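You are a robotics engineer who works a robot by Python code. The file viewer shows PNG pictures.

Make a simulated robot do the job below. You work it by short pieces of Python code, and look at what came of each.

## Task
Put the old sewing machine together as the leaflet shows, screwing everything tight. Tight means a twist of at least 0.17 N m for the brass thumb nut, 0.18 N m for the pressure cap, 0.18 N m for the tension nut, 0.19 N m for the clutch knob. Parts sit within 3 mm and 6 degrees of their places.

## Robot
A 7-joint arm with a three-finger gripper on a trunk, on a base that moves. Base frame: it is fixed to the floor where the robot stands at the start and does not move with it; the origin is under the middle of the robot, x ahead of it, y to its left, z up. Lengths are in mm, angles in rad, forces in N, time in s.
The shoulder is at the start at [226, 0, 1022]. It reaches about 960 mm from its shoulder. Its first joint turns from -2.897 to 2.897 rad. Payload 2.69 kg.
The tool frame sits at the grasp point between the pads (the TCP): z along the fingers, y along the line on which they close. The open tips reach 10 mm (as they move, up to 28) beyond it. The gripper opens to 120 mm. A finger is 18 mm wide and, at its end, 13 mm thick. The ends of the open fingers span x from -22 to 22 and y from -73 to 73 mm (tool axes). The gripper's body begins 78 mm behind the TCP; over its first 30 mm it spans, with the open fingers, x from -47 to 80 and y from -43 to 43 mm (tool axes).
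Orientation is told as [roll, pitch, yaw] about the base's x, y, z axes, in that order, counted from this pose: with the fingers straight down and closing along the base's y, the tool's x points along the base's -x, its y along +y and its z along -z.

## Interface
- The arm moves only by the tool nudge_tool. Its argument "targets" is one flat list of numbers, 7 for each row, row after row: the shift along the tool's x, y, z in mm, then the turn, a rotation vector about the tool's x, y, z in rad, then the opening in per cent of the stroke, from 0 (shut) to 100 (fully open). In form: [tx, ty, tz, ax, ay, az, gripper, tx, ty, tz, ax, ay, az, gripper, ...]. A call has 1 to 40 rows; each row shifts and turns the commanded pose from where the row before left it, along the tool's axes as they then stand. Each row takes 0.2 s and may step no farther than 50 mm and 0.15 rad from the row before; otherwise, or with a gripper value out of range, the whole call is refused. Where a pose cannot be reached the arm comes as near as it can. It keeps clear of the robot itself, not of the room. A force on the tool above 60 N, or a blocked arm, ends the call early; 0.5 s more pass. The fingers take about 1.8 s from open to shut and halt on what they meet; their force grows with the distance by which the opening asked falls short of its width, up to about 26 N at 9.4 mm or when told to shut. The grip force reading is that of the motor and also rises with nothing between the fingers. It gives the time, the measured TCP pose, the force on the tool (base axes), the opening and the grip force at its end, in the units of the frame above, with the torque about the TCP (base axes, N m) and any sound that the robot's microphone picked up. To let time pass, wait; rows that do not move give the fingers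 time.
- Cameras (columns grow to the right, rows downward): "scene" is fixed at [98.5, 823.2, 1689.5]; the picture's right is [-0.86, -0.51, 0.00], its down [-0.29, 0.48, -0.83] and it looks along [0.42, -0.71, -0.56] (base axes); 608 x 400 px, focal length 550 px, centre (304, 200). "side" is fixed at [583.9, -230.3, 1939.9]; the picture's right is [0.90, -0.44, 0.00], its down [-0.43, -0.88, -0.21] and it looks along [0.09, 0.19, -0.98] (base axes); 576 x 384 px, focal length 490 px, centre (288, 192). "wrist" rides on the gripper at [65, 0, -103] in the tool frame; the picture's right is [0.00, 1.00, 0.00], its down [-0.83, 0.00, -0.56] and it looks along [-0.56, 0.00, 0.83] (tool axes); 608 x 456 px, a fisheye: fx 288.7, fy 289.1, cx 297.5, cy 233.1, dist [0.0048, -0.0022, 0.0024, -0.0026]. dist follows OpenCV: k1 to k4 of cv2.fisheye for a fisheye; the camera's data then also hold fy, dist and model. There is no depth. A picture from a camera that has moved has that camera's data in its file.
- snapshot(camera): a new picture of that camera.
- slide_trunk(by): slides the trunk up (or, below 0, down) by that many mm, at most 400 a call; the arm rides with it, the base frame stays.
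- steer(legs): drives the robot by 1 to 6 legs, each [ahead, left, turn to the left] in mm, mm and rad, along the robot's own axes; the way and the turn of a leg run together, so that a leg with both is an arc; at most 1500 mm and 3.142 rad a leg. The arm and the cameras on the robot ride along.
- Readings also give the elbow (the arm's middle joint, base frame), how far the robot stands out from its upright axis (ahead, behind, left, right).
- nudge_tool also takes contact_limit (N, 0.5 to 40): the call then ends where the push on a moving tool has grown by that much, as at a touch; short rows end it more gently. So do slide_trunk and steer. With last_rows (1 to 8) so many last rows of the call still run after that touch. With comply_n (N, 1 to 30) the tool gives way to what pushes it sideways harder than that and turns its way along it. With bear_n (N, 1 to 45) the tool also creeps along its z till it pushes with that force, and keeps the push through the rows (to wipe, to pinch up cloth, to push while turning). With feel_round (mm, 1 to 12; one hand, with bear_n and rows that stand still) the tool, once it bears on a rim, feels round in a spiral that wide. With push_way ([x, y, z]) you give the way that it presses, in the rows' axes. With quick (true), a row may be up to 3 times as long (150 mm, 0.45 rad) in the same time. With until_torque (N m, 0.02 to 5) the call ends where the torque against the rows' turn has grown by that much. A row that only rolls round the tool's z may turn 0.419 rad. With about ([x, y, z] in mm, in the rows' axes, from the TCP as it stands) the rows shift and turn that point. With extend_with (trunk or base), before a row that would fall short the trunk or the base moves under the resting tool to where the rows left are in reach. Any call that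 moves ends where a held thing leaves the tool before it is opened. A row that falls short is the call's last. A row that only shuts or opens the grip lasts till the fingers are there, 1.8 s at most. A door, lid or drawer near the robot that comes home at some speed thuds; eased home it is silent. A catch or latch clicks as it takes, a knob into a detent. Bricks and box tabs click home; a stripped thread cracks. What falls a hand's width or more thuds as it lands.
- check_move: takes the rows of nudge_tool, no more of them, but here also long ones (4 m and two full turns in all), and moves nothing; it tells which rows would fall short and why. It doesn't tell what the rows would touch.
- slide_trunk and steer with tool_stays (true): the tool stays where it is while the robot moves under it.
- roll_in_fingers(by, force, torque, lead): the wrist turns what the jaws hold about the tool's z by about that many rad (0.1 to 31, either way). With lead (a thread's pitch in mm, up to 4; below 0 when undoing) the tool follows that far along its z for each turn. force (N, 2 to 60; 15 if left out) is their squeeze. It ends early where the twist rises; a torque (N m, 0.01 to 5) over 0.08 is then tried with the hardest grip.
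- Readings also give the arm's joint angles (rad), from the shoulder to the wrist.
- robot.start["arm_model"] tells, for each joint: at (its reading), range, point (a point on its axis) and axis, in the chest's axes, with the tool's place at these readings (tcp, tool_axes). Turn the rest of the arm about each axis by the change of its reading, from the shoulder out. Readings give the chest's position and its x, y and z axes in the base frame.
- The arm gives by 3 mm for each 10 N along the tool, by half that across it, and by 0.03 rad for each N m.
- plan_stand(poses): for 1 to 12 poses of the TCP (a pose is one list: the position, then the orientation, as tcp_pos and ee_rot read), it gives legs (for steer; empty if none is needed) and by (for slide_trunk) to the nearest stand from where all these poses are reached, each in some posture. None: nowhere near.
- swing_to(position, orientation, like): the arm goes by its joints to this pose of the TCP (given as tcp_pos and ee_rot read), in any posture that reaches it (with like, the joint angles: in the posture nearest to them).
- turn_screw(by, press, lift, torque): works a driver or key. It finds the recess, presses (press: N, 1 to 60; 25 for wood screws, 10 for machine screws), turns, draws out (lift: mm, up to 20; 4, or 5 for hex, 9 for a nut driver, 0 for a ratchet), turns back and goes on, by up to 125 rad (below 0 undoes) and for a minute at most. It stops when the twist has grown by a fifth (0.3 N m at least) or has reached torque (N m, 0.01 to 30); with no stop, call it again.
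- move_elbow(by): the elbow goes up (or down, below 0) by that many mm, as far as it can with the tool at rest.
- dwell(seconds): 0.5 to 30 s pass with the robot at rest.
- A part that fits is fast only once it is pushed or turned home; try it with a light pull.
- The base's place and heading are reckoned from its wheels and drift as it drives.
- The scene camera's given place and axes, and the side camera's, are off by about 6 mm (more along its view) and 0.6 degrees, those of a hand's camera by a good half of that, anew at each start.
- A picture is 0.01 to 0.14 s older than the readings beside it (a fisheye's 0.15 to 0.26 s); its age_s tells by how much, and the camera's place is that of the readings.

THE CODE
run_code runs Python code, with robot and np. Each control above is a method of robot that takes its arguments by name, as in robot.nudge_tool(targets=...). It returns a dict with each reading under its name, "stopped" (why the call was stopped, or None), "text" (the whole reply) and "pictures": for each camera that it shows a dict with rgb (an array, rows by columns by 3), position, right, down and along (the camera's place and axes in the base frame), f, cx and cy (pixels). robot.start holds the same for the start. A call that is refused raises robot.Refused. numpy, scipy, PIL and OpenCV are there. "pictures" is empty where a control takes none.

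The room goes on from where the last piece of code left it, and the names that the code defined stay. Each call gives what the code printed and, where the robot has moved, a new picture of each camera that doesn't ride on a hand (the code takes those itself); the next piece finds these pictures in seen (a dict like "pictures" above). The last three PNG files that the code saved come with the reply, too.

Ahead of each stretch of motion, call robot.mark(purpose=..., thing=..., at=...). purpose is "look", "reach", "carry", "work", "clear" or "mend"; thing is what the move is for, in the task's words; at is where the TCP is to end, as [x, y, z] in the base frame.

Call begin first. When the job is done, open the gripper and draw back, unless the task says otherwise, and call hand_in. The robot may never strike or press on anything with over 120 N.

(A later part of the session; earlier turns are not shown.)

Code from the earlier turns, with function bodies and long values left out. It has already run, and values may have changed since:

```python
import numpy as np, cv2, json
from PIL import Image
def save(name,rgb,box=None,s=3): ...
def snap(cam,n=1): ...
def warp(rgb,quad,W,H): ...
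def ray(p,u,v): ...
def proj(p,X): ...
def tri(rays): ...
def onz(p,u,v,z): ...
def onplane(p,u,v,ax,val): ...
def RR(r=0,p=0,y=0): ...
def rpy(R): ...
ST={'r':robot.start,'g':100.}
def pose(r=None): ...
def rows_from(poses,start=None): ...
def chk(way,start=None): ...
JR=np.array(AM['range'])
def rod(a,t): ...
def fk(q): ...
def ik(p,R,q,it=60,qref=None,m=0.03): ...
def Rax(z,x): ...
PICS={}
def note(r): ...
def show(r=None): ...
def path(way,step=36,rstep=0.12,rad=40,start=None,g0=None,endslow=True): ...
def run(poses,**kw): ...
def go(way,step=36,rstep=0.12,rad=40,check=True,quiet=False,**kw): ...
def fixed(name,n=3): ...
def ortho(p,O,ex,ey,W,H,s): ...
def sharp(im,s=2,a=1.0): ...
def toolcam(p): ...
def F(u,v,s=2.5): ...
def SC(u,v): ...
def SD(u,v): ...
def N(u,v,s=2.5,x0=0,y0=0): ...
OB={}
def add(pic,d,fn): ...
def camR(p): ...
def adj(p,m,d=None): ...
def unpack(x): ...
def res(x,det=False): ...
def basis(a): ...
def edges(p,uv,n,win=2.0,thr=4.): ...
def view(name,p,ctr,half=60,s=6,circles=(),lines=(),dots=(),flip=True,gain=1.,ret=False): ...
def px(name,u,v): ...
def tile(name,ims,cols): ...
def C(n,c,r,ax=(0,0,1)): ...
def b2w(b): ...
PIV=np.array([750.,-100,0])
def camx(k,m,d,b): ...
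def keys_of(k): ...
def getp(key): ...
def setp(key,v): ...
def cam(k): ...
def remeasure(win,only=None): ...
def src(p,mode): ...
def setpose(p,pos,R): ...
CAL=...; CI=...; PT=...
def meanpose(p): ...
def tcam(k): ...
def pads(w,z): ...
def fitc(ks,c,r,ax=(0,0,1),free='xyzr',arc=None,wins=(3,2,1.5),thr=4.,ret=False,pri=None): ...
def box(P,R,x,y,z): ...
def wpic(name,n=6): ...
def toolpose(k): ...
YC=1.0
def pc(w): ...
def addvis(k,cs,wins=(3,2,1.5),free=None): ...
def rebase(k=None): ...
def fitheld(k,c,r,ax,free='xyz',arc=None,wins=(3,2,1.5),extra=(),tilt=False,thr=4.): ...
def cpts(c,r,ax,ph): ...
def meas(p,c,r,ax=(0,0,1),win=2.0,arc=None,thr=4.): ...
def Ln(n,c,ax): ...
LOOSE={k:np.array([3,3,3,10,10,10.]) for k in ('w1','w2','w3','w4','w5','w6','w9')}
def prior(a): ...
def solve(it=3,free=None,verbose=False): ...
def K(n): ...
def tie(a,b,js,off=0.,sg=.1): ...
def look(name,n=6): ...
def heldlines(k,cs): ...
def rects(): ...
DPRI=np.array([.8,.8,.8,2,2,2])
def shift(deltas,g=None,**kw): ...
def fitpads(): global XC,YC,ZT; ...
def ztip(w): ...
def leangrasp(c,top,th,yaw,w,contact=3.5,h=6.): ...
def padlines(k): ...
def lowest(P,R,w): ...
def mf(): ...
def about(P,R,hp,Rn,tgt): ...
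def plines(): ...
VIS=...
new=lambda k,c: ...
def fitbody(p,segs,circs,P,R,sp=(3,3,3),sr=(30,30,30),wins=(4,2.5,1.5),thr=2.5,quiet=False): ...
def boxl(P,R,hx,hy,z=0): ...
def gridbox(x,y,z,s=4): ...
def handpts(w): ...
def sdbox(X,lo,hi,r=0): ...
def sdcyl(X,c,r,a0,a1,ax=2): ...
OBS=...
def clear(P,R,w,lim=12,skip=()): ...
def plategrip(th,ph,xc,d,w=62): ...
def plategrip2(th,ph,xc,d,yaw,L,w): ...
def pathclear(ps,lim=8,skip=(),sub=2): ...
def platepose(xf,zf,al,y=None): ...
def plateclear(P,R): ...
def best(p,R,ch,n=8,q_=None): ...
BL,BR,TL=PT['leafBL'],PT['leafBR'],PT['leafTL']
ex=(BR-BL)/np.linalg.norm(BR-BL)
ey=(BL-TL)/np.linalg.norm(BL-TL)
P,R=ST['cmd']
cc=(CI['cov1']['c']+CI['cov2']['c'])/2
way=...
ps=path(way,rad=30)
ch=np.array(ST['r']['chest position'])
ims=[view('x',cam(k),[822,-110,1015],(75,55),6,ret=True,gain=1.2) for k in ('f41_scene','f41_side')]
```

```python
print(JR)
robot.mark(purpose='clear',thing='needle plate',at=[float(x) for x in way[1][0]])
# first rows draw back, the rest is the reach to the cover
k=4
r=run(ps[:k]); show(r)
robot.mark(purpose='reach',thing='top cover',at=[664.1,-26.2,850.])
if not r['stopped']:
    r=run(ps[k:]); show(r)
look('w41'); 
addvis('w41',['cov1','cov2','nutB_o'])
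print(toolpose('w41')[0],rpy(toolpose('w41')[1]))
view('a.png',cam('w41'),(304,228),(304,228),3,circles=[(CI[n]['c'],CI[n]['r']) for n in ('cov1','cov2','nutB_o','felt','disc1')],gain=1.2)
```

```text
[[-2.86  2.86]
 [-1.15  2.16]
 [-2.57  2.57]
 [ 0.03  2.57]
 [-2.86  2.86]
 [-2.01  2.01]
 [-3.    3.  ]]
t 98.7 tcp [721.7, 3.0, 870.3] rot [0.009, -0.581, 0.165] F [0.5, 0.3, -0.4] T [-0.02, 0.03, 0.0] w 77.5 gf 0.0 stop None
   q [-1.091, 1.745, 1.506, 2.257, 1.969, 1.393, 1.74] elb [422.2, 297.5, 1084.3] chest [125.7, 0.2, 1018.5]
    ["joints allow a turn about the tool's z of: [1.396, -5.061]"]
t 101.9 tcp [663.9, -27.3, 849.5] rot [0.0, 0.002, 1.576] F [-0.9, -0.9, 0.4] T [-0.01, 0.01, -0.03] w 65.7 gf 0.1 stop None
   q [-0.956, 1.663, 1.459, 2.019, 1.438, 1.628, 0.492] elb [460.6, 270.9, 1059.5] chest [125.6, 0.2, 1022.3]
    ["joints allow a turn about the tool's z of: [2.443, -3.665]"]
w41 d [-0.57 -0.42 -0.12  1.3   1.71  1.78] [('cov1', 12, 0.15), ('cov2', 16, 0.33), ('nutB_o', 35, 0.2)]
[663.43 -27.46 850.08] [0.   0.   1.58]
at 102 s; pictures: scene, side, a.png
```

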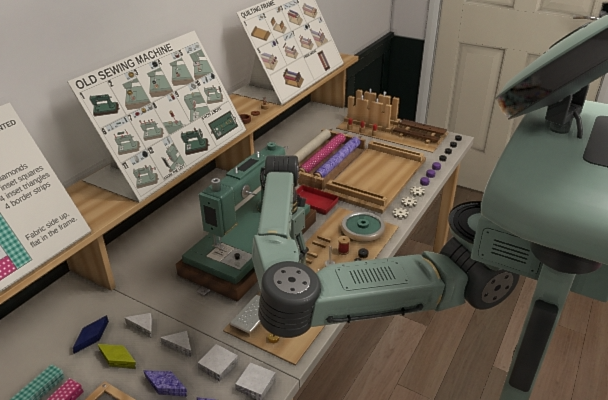

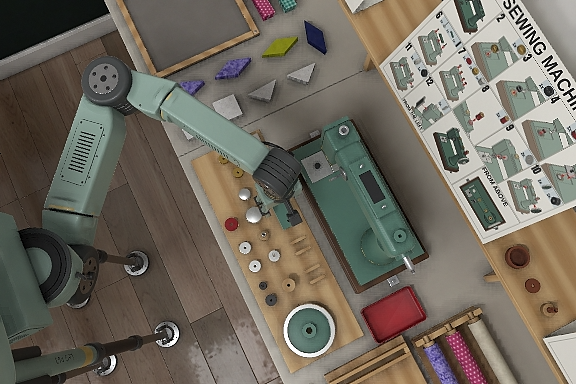

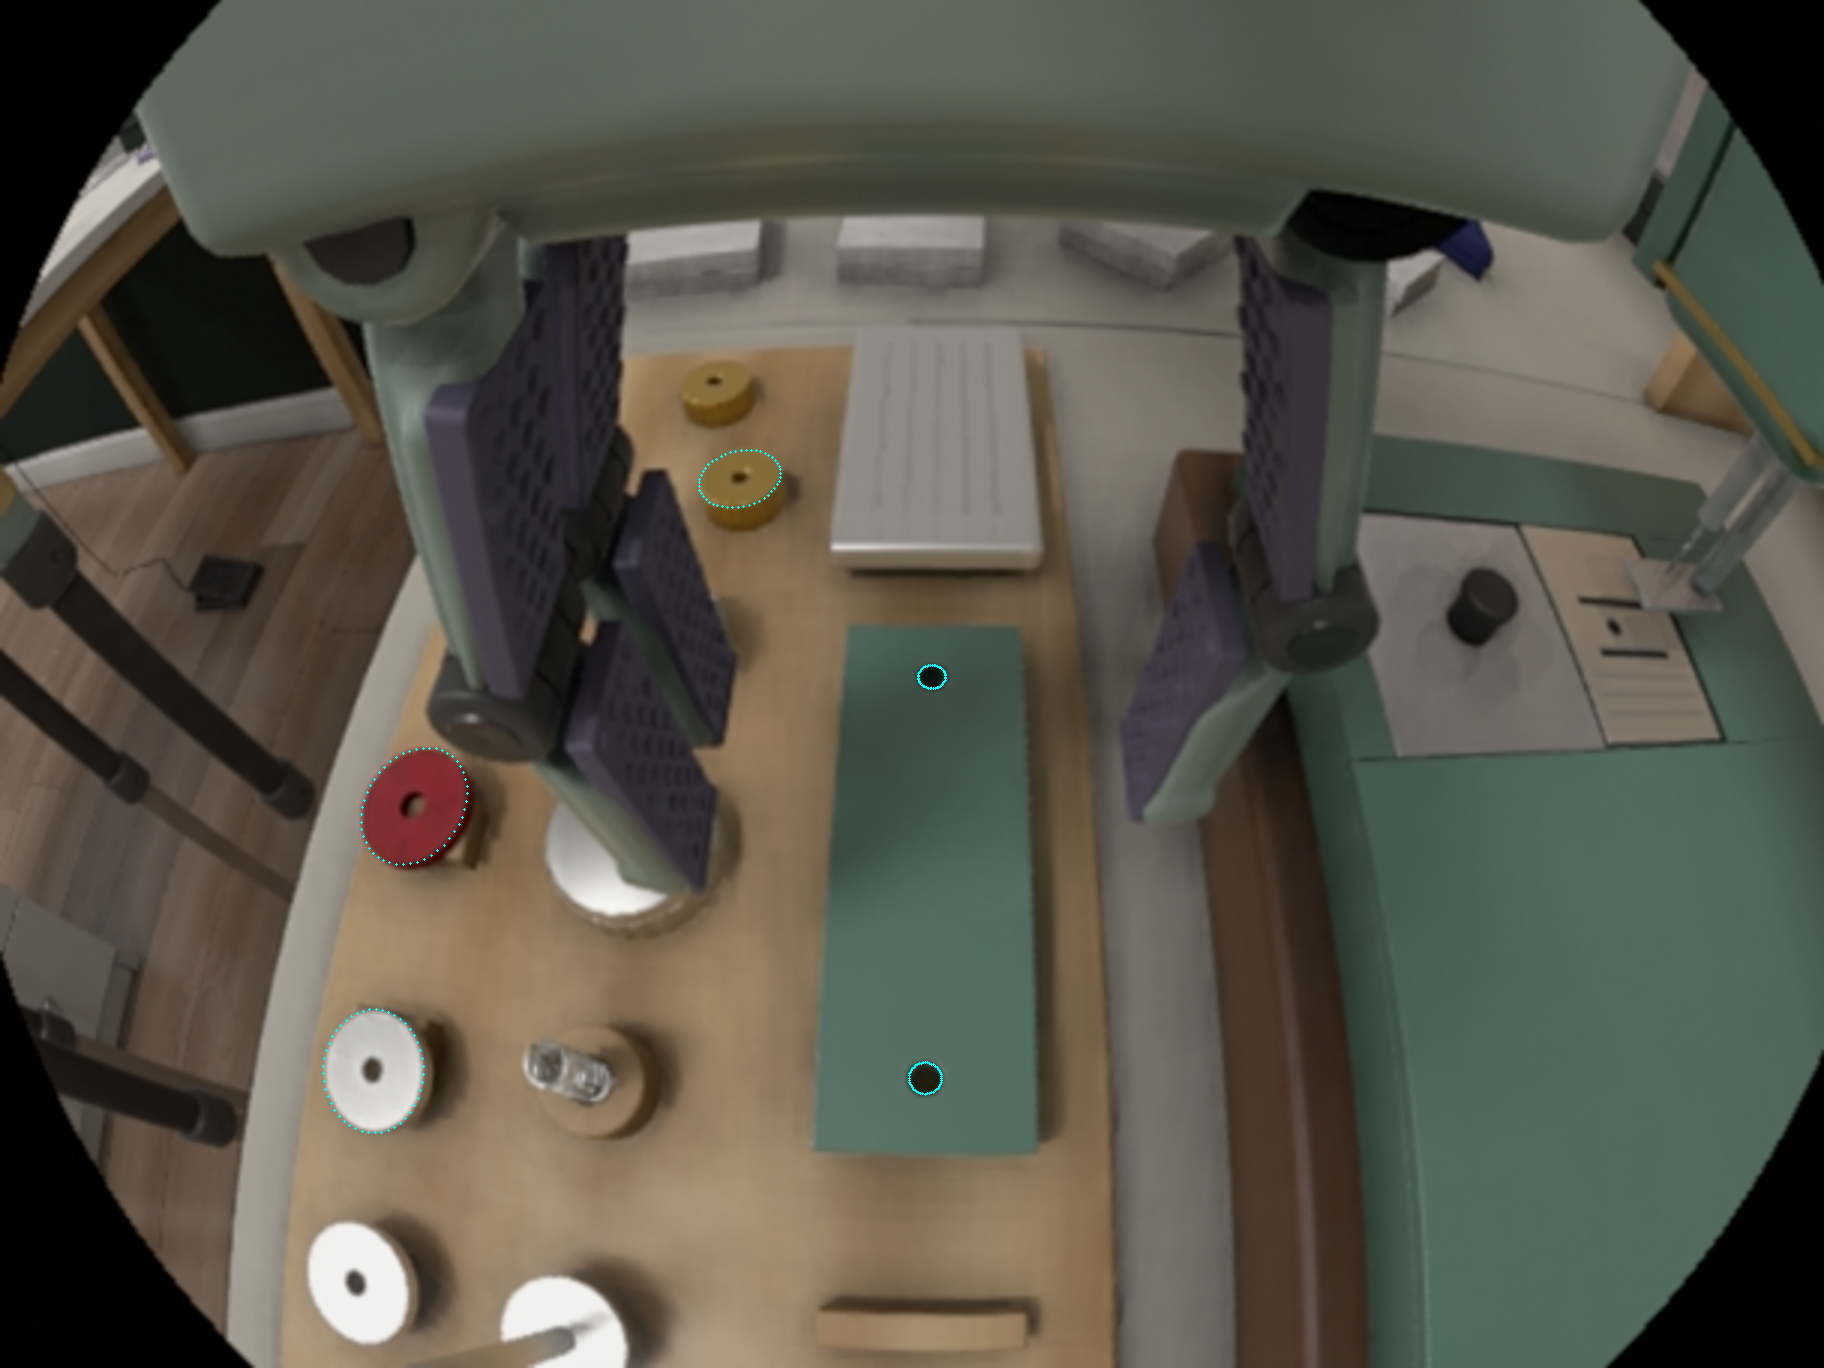

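```python
addvis('w41',['felt','disc1','disc2','nutA_o','nutA_h','nutB_h','knob2'])
sd=solve(3,verbose=True)
for n in ('cov1','cov2','felt','disc1','disc2','nutA_o','nutB_o'): print(n,CI[n]['c'],CI[n]['r'])
rebase('w41'); P,R=ST['cmd']; print(P,rpy(R))
d=CI['cov1']['c']-CI['cov2']['c']; yawc=np.arctan2(d[1],d[0]); cc=(CI['cov1']['c']+CI['cov2']['c'])/2; print(yawc,cc)
Rg=RR(0,0,yawc); Pg=cc+[0,0,-8.5]-Rg@np.array([XC,YC,ztip(44)]); print(Pg, clear(Pg,Rg,58,12,skip=('cover',)))
robot.mark(purpose='reach',thing='top cover',at=[float(x) for x in Pg])
r=go([(Pg+[0,0,22],Rg,pc(58)),(Pg,Rg,pc(58))],step=22)
look('w42'); addvis('w42',['cov1','cov2','nutB_o','disc1','disc2','felt'])
print(toolpose('w42')[0]-Pg,rpy(toolpose('w42')[1]))
view('a.png',cam('w42'),(304,228),(304,228),2,circles=[(CI[n]['c'],CI[n]['r']) for n in ('cov1','cov2','nutB_o','felt','disc1')],lines=padlines('w42'),gain=1.2)
```

```text
w41 d [-0.67  0.18  0.66 -2.73  0.51  1.96] [('cov1', 12, 0.26), ('cov2', 15, 0.26), ('nutB_o', 35, 0.26), ('felt', 53, 0.1), ('disc1', 55, 0.54), ('disc2', 56, 0.45), ('nutA_o', 29, 0.16), ('nutA_h', 12, 0.21), ('nutB_h', 12, 0.36), ('knob2', 23, 0.13)]
[('w19', 'bob_b', 12, 0.6), ('w22', 'Lleft', 26, 0.91), ('w34', 'Nf', 36, 1.17), ('w27', 'bedc', 2, 1.06), ('w31', 'recfl', 2, 1.28)]
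cov1 [664.1   18.96 783.63] 3.1739309644218436
cov2 [664.28 -71.08 783.59] 3.1087420451495245
felt [537.36 -18.09 780.04] 15.89809603368024
disc1 [543.2  -83.45 780.  ] 13.910622602415238
disc2 [ 545.57 -132.75  779.96] 13.936611602221827
nutA_o [589.41 138.98 777.74] 12.262740158964599
nutB_o [606.26  91.68 777.72] 12.254304761539206
[663.68 -27.21 850.31] [0.   0.   1.58]
1.5728349823579149 [664.19 -26.06 783.61]
[664.2  -26.86 801.07] [(5.9, 'f1tip', 'board'), (5.9, 'f2tip', 'board'), (6.7, 'f2tip', 'clutch'), (6.9, 'thtip', 'board'), (7.9, 'f1tip', 'clutch')]
t 103.5 tcp [664.2, -28.5, 799.8] rot [0.0, 0.002, 1.574] F [0.5, 0.2, 0.6] T [0.01, 0.0, 0.02] w 57.8 gf 0.1 stop None
   q [-0.956, 1.607, 1.555, 2.032, 1.529, 1.567, 0.492] elb [462.9, 272.4, 1037.6] chest [125.6, 0.2, 1022.3]
    ["joints allow a turn about the tool's z of: [2.443, -3.491]"]
   err [ 0.   -1.64 -1.27] [-2.   -0.01  1.17]
w42 d [0.13 0.84 0.52 0.76 1.13 0.74] [('cov1', 15, 0.13), ('cov2', 22, 0.54), ('nutB_o', 35, 0.27), ('disc1', 63, 0.32), ('disc2', 39, 0.1), ('felt', 61, 0.1)]
[-0.   -0.07 -0.12] [0.   0.   1.57]
at 104 s; pictures: scene, side, a.png
```

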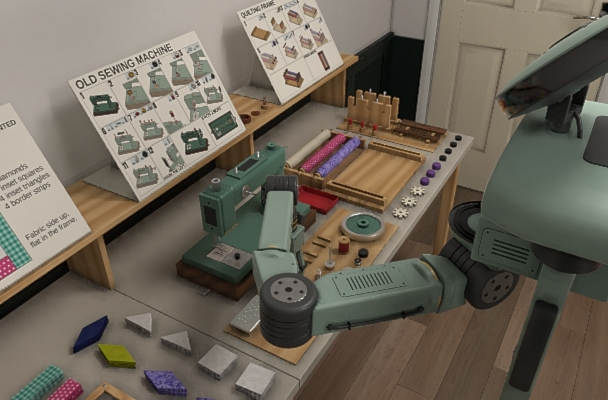

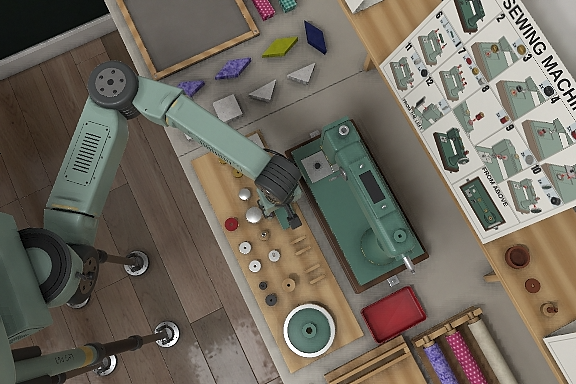

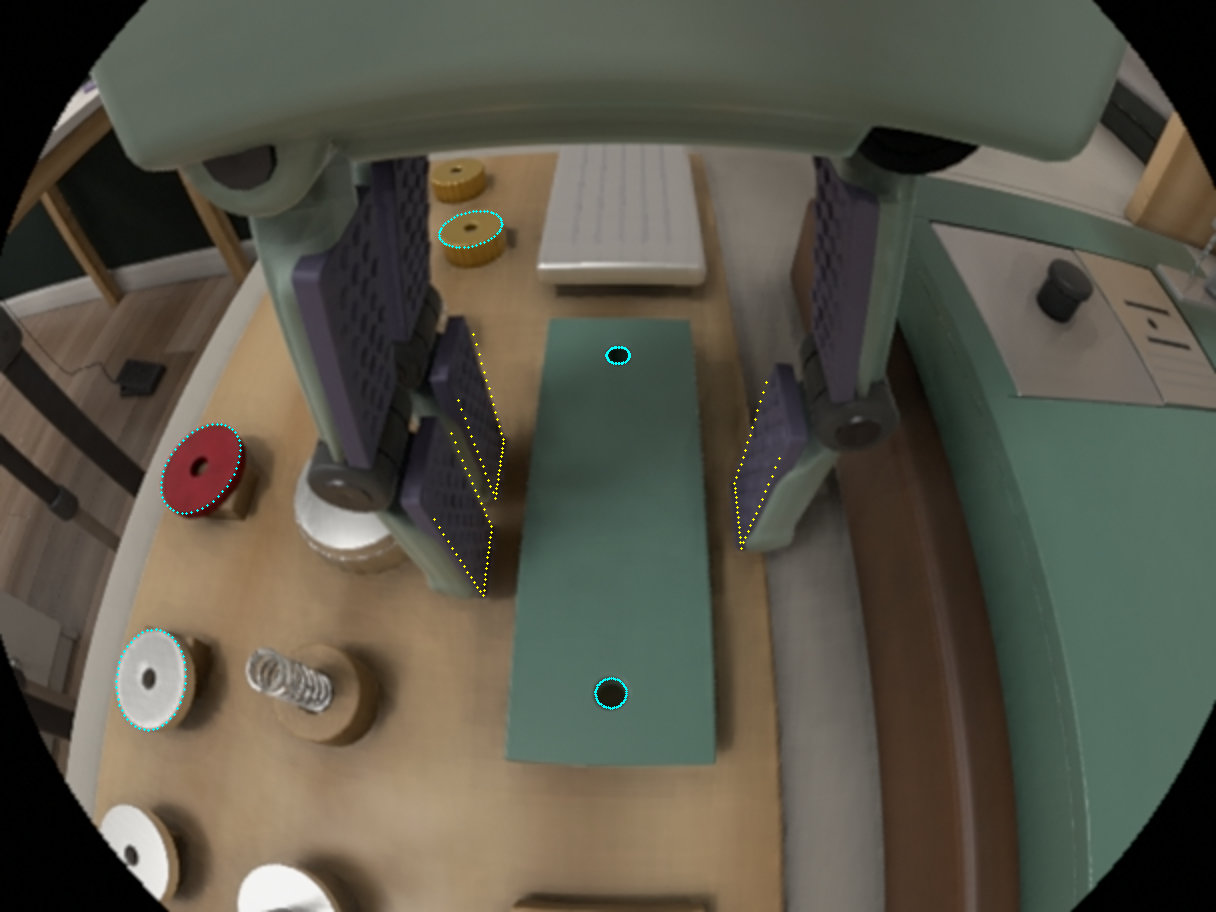

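```python
rebase('w42')
robot.mark(purpose='reach',thing='top cover',at=[float(x) for x in Pg])
r=shift([(0,0,0,pc(36))]); 
look('w43'); print(mf())
tc=tcam('w43')
h1=fitheld('w43',[-45+XC,0,17.5],3.15,(0,0,1),'xy'); h2=fitheld('w43',[45+XC,0,17.5],3.15,(0,0,1),'xy')
P,R=ST['cmd']; Ru=RR(0,0,np.pi/2)
way=[(P+[0,0,50],R,ST['g']),(np.array([680,-45,1010.]),Ru,ST['g']),(np.array([705,-62,1075.]),Ru,ST['g']),(np.array([748,-88,1085.]),Ru,ST['g'])]
ps=path(way,rad=40); print(pathclear(ps,10,skip=('cover',)))
if 40<r['gripper_width']<46:
    robot.mark(purpose='carry',thing='top cover',at=[822.,-117.,1035.])
    r=go(way)
    look('w44'); print(mf())
    view('a.png',cam('w44'),(304,228),(304,228),3,dots=[proj(cam('w44'),PT[n]) for n in ('pbush','stud1','stud2','spoolhole','tstud','tdisc')],gain=1.2)
```

```text
t 104.7 tcp [664.2, -28.5, 800.0] rot [0.0, 0.002, 1.574] F [0.1, -1.1, -0.1] T [-0.02, 0.01, 0.02] w 42.1 gf 14.8 stop None
   q [-0.956, 1.607, 1.555, 2.032, 1.529, 1.567, 0.492] elb [462.9, 272.4, 1037.6] chest [125.6, 0.2, 1022.3]
    ['mean force: [0.02, -0.06, 0.14]', "joints allow a turn about the tool's z of: [2.443, -3.491]"]
[-0.49  0.14  0.2 ]
  held [-45.98  -0.03  17.5 ] r 3.15 axis [  0.   0. 100.] n 14 mad 0.10
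  held [44.3   0.27 17.5 ] r 3.15 axis [  0.   0. 100.] n 22 mad 0.51
[]
t 107.9 tcp [747.2, -89.5, 1083.8] rot [-0.006, 0.002, 1.564] F [-0.1, -0.5, -1.1] T [0.02, 0.01, -0.02] w 42.1 gf 14.9 stop None
   q [-0.595, 2.028, 1.299, 1.347, 1.162, 1.906, 0.691] elb [509.8, 151.8, 1185.0] chest [126.6, 0.4, 1020.2]
    ["joints allow a turn about the tool's z of: [2.269, -3.665]"]
   err [-0.8 -1.5 -1.2] [-2.02 -5.99 -6.79]
[-0.42 -0.07 -1.19]
at 108 s; pictures: scene, side, a.png
```

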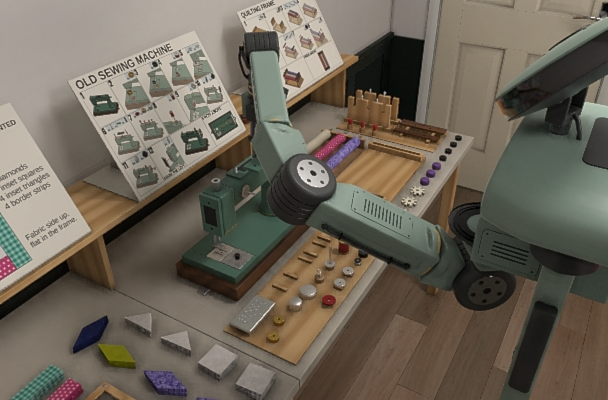

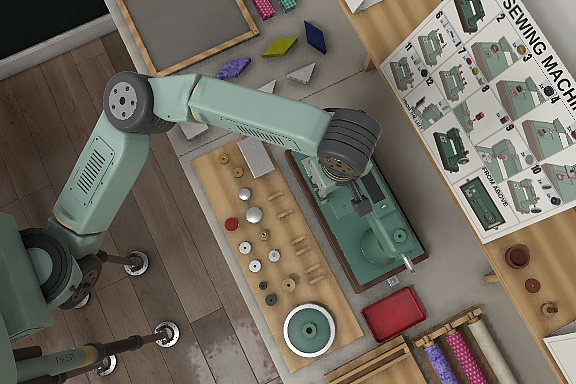

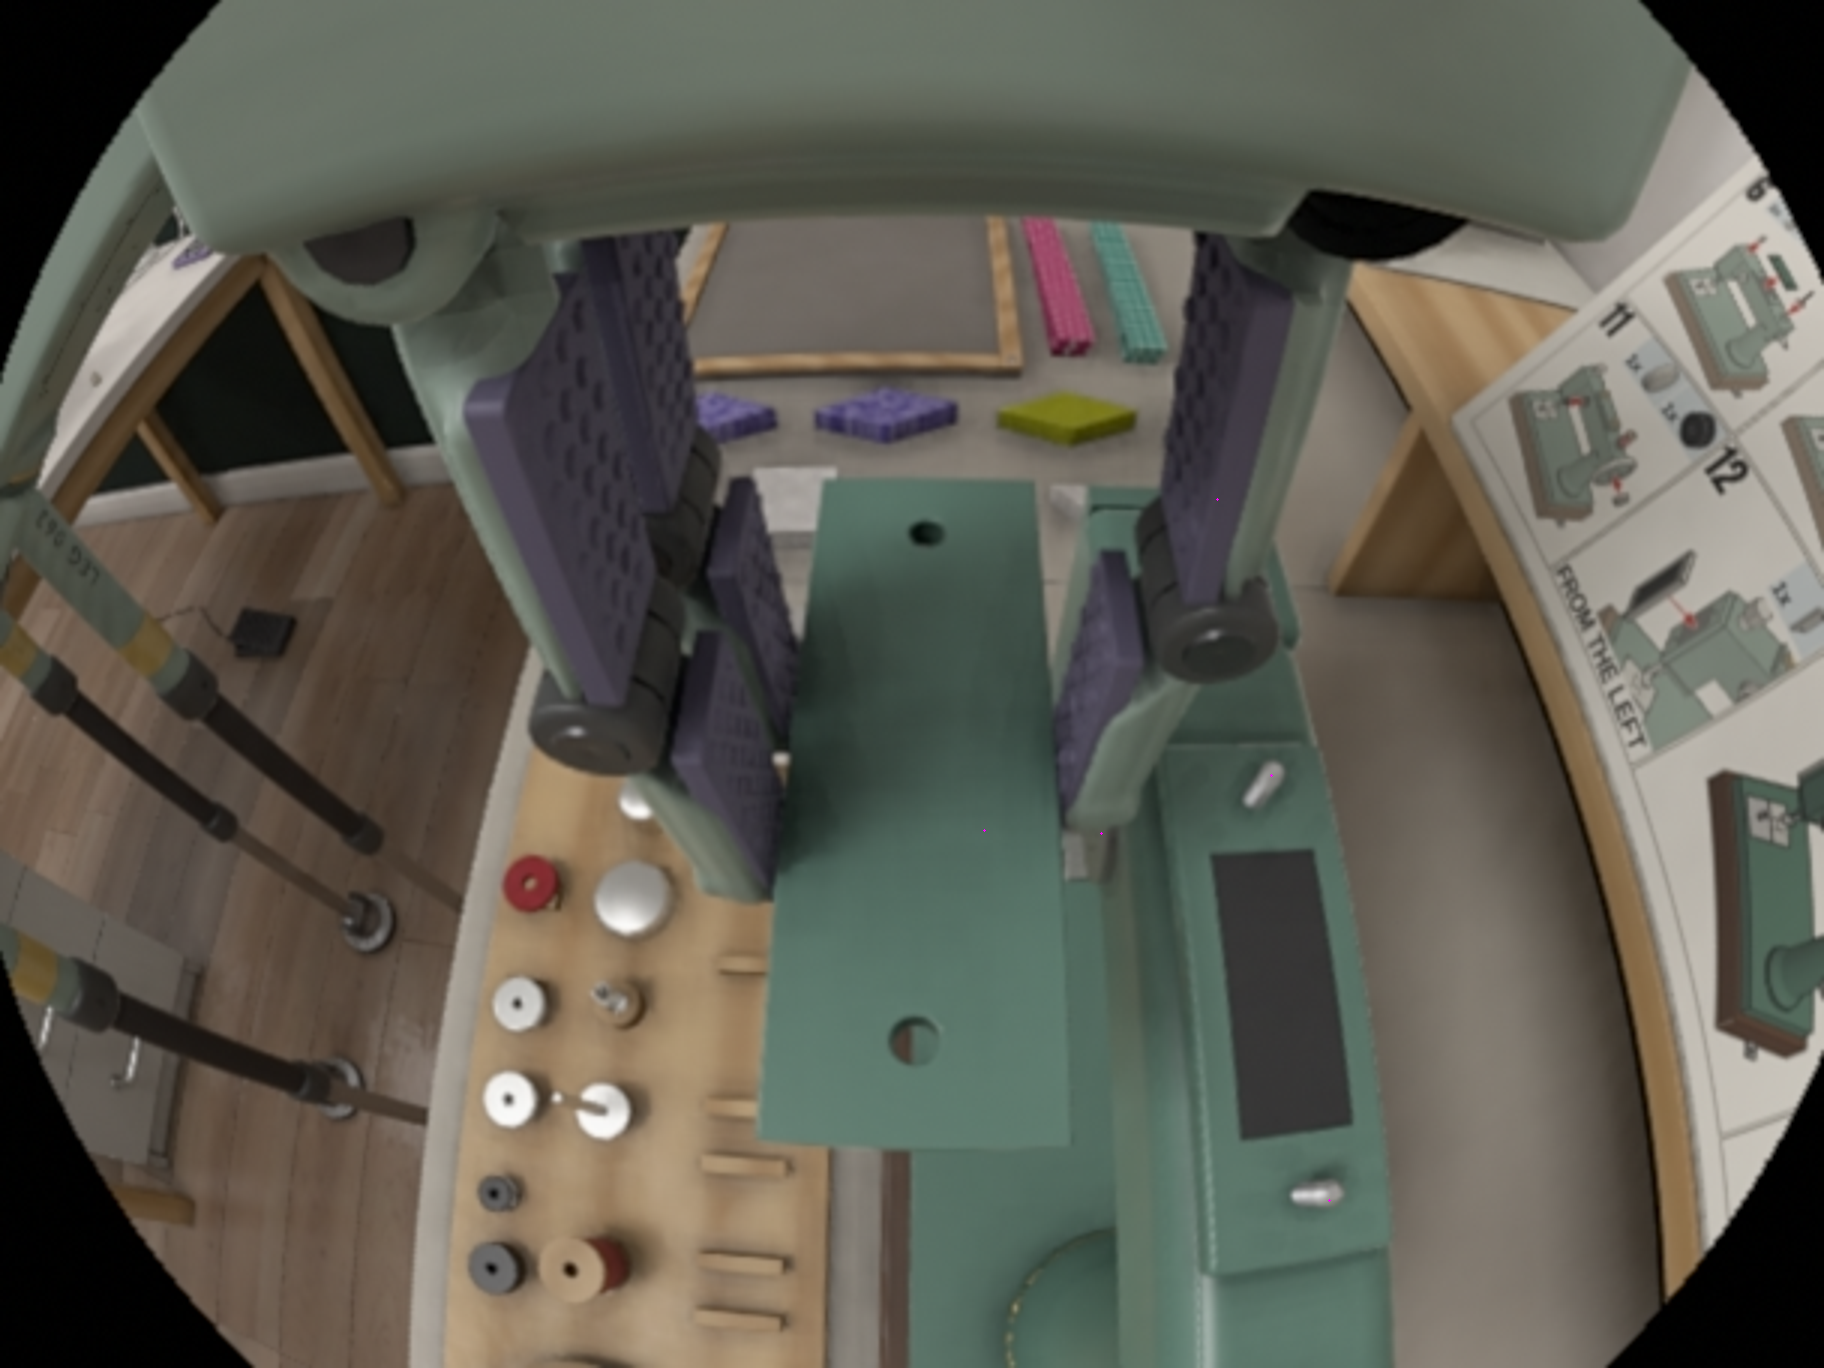

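```python
addvis('w44',['felt','disc1','disc2','spool_o','pin_o'])
c44=cam('w44')
cr={'dk1':(1212,855),'dk2':(1314,850),'dk3':(1353,1125),'dk4':(1241,1139)}
for n,uv in cr.items(): PT[n]=onz(c44,*F(*uv,s=3),1009); print(n,PT[n])
view('a.png',c44,[823,-117,1009],(60,105),7,dots=[proj(c44,PT[n]) for n in cr],gain=1.2)
view('b.png',cam('f41_side'),[823,-117,1009],(40,45),14,dots=[proj(cam('f41_side'),PT[n]) for n in cr],gain=1.2)
view('c.png',cam('f41_scene'),[823,-117,1009],(40,30),16,dots=[proj(cam('f41_scene'),PT[n]) for n in cr],gain=1.2)
```

```text
w44 d [ 0.26 -0.15  0.99  0.78  0.54  0.52] [('felt', 27, 0.17), ('disc1', 25, 0.12), ('disc2', 26, 0.14), ('spool_o', 30, 0.23), ('pin_o', 26, 0.09)]
dk1 [ 811.85  -83.54 1009.  ]
dk2 [ 837.58  -83.55 1009.  ]
dk3 [ 837.45 -147.71 1009.  ]
dk4 [ 811.66 -147.22 1009.  ]
at 108 s; pictures: a.png, b.png, c.png
```

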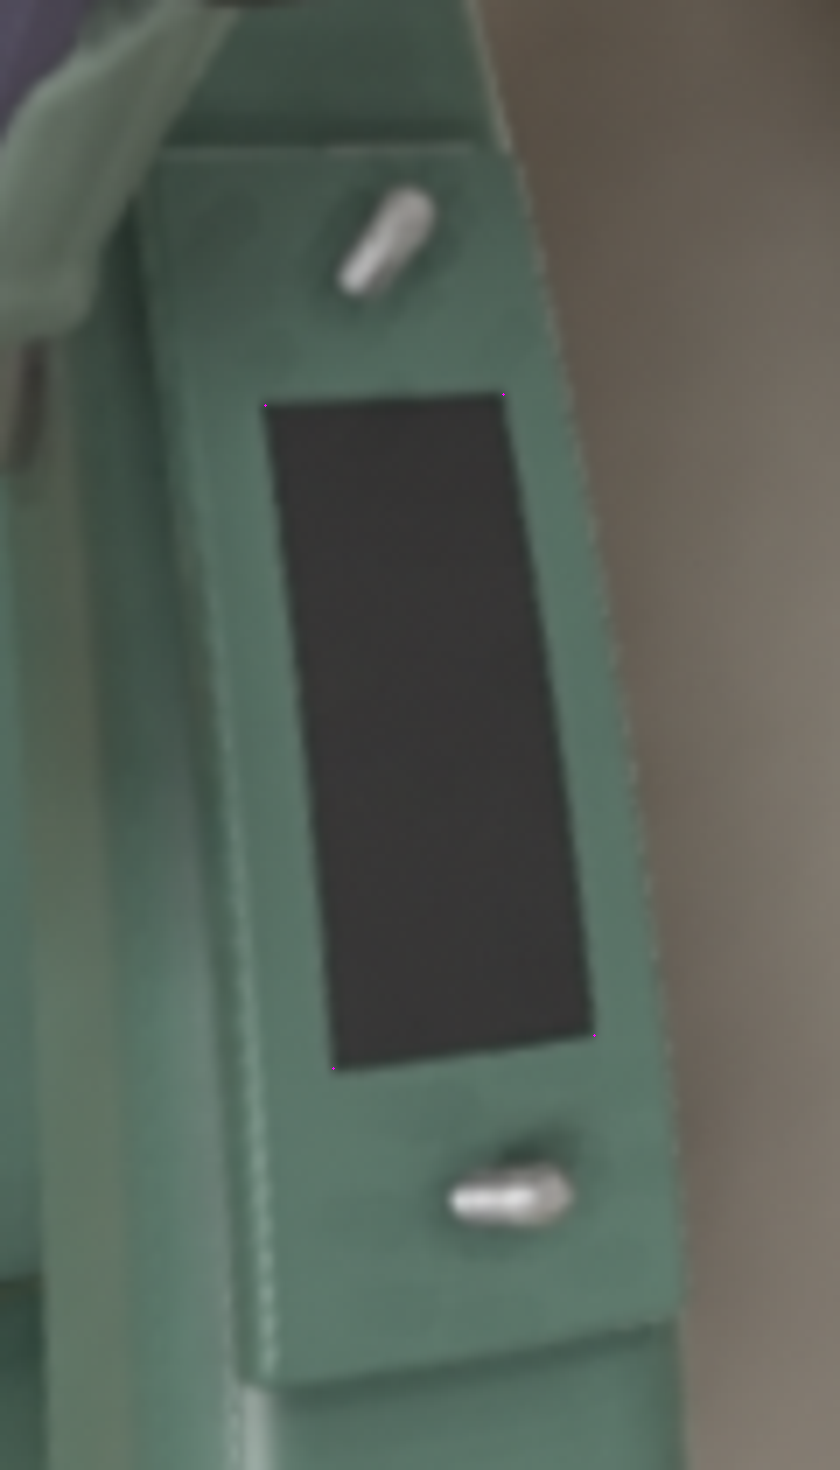

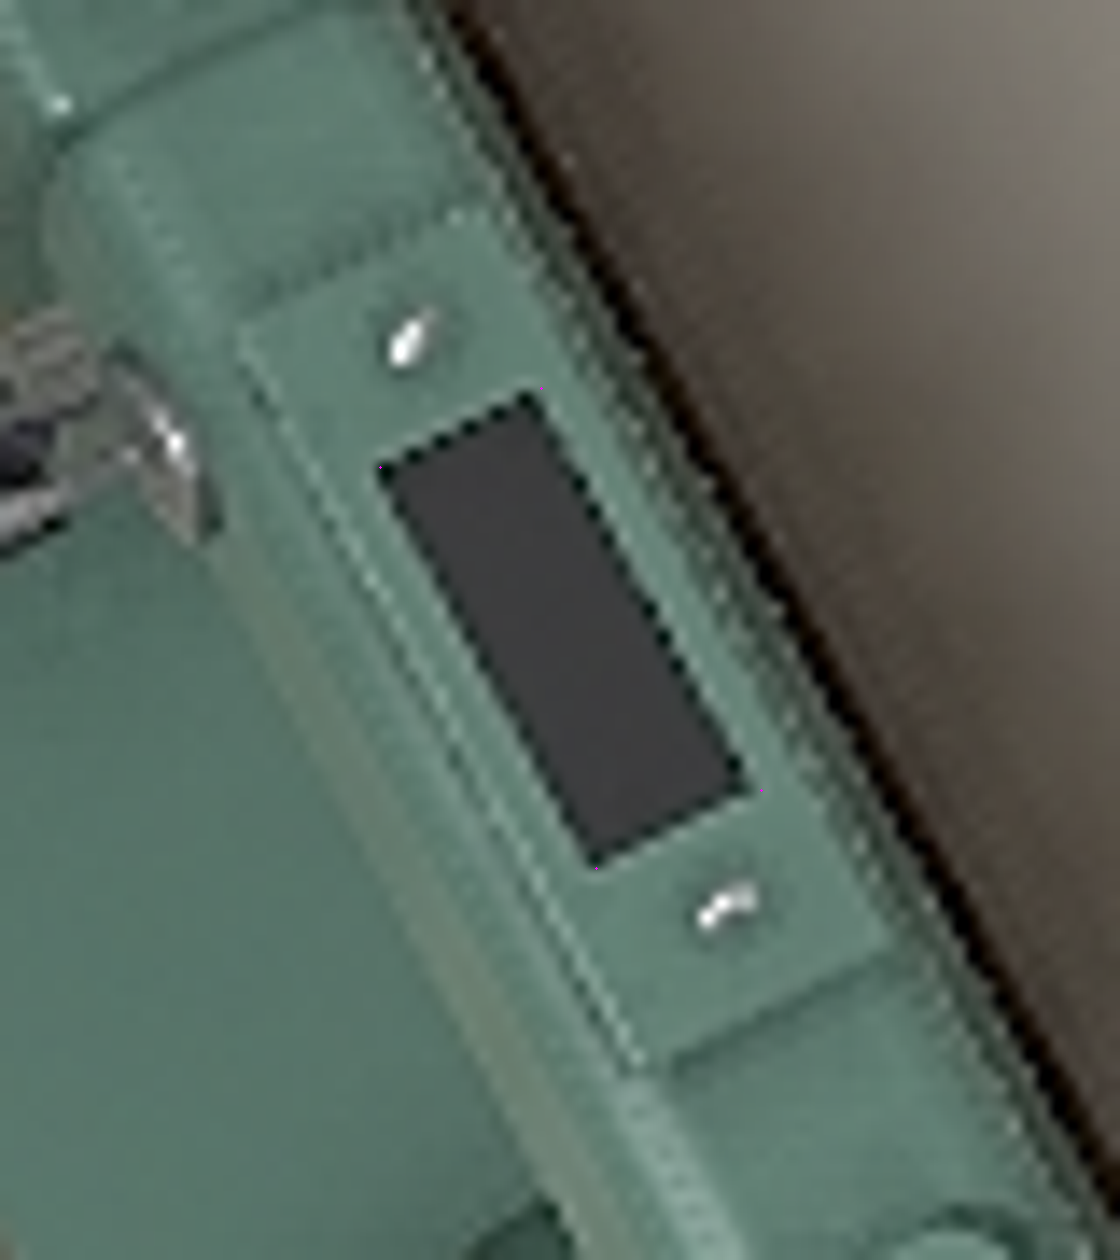

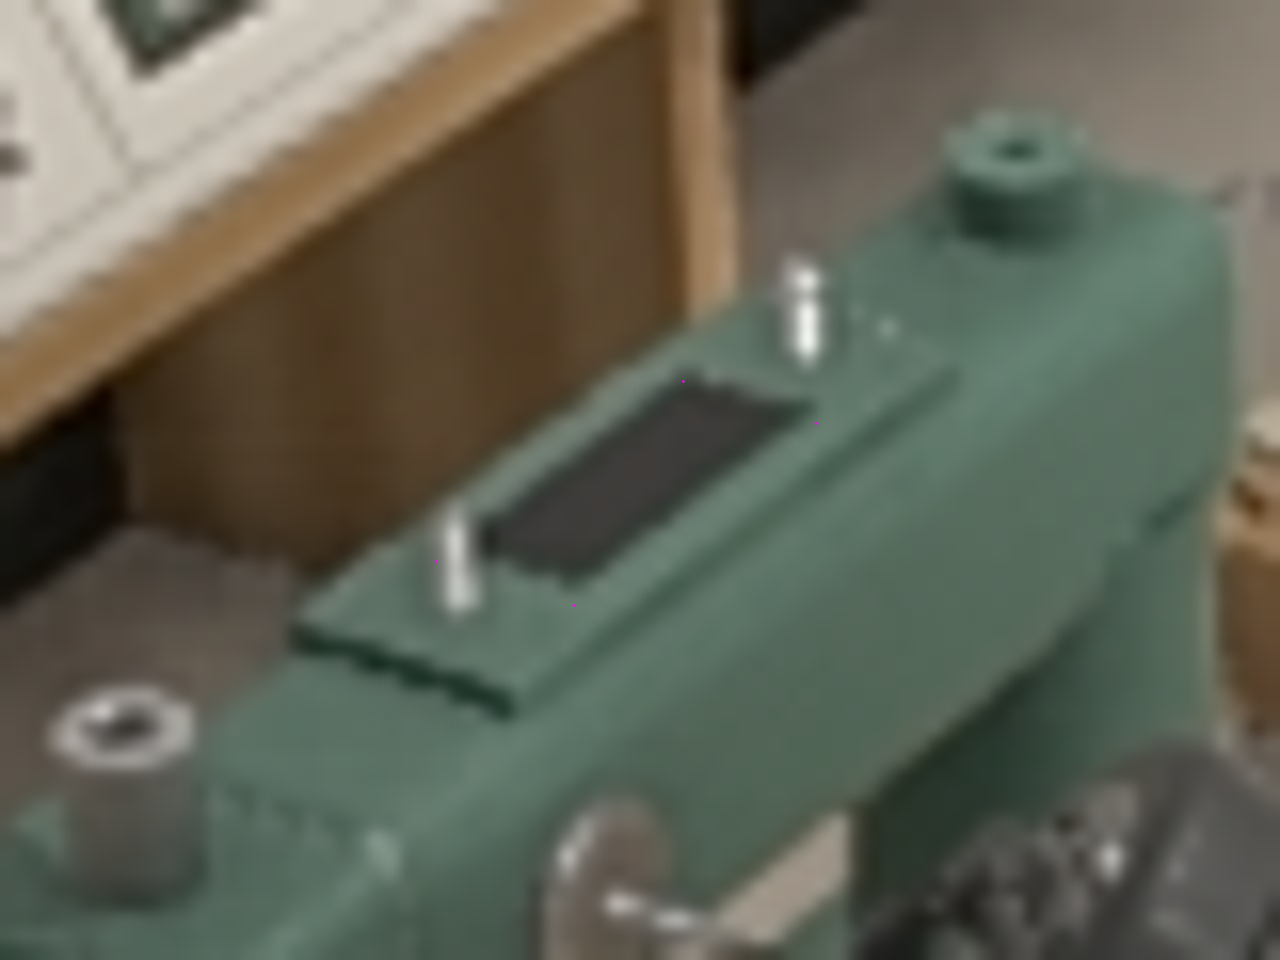

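```python
print(DPRI,LOOSE)
Ln('Dl',[0,-84,1010.5],0); Ln('Dr',[0,-148,1010.5],0); Ln('Df',[811,0,1010.5],1); Ln('Db',[837,0,1010.5],1)
for a in ('Dr','Df','Db'): tie('Dl',a,[2],0,.05)
DK=[('Dl',(813,835)),('Dr',(813,835)),('Df',(-146,-86)),('Db',(-146,-86))]
for k in ('w44','f41_side','f41_scene'):
    for c,arc in DK:
        if k=='f41_scene' and c=='Dl': arc=(813,828)
        VIS[:]=[v for v in VIS if v[:2]!=(k,c)]; VIS.append((k,c,arc))
names=[c for c,_ in DK]
for win in (2.5,2,1.5):
    remeasure(win,lambda kk,c:c in names); solve(2,lambda a:a[0]=='c' and a[1] in names)
sd=solve(3,verbose=True)
for n in names: print(n,CI[n]['c'],sd[('c',n)])
print(CAL['d']['w44'],CAL['scene'],CAL['side'])
mid=np.array([(CI['Df']['c'][0]+CI['Db']['c'][0])/2,(CI['Dl']['c'][1]+CI['Dr']['c'][1])/2,CI['Dl']['c'][2]]); print(mid)
cs=[(mid+[0,s*45,h],2.5) for s in (1,-1) for h in (0,15)]
view('a.png',cam('w44'),mid,(60,105),7,circles=cs,gain=1.2)
```

```text
[0.8 0.8 0.8 2.  2.  2. ] {'w1': array([ 3.,  3.,  3., 10., 10., 10.]), 'w2': array([ 3.,  3.,  3., 10., 10., 10.]), 'w3': array([ 3.,  3.,  3., 10., 10., 10.]), 'w4': array([ 3.,  3.,  3., 10., 10., 10.]), 'w5': array([ 3.,  3.,  3., 10., 10., 10.]), 'w6': array([ 3.,  3.,  3., 10., 10., 10.]), 'w9': array([ 3.,  3.,  3., 10., 10., 10.]), 'w7': array([1.5, 1.5, 2.5, 5. , 5. , 5. ]), 'w28': array([1.5, 1.5, 1.5, 4. , 4. , 4. ])}
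[('w19', 'bob_b', 12, 0.61), ('w22', 'Lleft', 26, 0.92), ('w34', 'Nf', 36, 1.17), ('w27', 'bedc', 2, 1.03), ('w31', 'recfl', 2, 1.29)]
Dl [   0.    -84.17 1011.65] [22.36  0.43  0.89 22.36]
Dr [   0.   -147.67 1011.64] [22.36  0.44  0.89 22.36]
Df [ 810.49    0.   1011.66] [ 0.43 22.36  0.89 22.36]
Db [ 836.18    0.   1011.65] [ 0.46 22.36  0.89 22.36]
[0.12 0.01 0.87 0.18 0.44 0.63] [-1.49 -1.77  7.87  9.08 -1.51  5.4 ] [ 2.66  0.25  0.05  1.13 -2.49  1.31]
[ 823.33 -115.92 1011.65]
at 108 s; pictures: a.png
```

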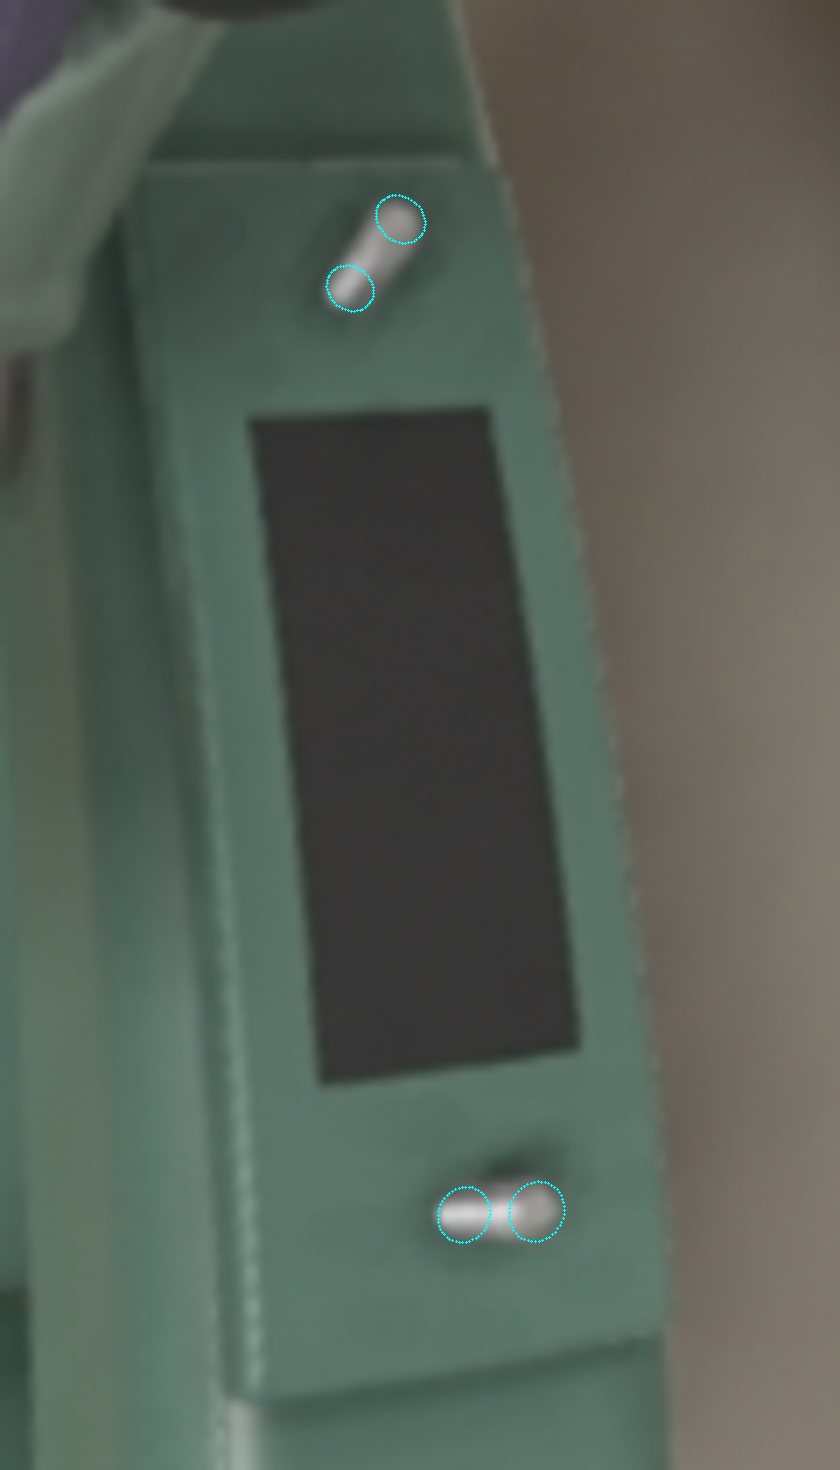

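```python
OBS['stud1']=lambda X:sdcyl(X,[823.3,-71,1019],3,8) if False else np.maximum(np.hypot(X[:,0]-823.3,X[:,1]+71)-3,X[:,2]-1027)
OBS['stud2']=lambda X:np.maximum(np.hypot(X[:,0]-823.3,X[:,1]+161)-3,X[:,2]-1027)
OBS['bush']=lambda X:np.maximum(np.hypot(X[:,0]-823.3,X[:,1]-6)-11,X[:,2]-1032)
OBS['boss']=lambda X:np.maximum(np.hypot(X[:,0]-823.3,X[:,1]+224)-12,X[:,2]-1019.5)
OBS.pop('cover',None)
rebase('w44'); P,R=ST['cmd']; print(P,rpy(R))
Ru=RR(0,0,np.pi/2-0.002)
r=go([(np.array([788,-116.7,1062.]),Ru,ST['g'])],step=22)
look('w45'); addvis('w45',['felt','disc1','disc2','spool_o','pin_o',('Dr',(818,835)),('Db',(-146,-120))])
print(toolpose('w45')[0],rpy(toolpose('w45')[1]))
view('a.png',cam('w45'),(304,228),(304,228),3,circles=cs,gain=1.2)
```

```text
[ 746.91  -88.44 1084.95] [-0.01  0.    1.57]
t 109.5 tcp [787.7, -117.1, 1061.1] rot [0.002, 0.001, 1.565] F [-0.1, -0.7, -0.5] T [-0.01, 0.01, 0.0] w 42.1 gf 14.7 stop None
   q [-0.449, 1.997, 1.388, 1.18, 1.229, 1.888, 0.749] elb [535.3, 107.5, 1176.3] chest [126.6, 0.4, 1020.2]
    ["joints allow a turn about the tool's z of: [2.269, -3.84]"]
   err [-0.3 -0.4 -0.9] [-0.99  2.   -3.8 ]
w45 d [-0.29  0.27  0.36  0.87 -0.04  1.13] [('felt', 25, 0.26), ('disc1', 24, 0.14), ('disc2', 25, 0.12), ('spool_o', 30, 0.22), ('pin_o', 25, 0.15), ('Dr', 15, 0.1), ('Db', 22, 0.07)]
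[ 787.42 -116.38 1061.46] [ 0.   -0.    1.57]
at 110 s; pictures: scene, side, a.png
```

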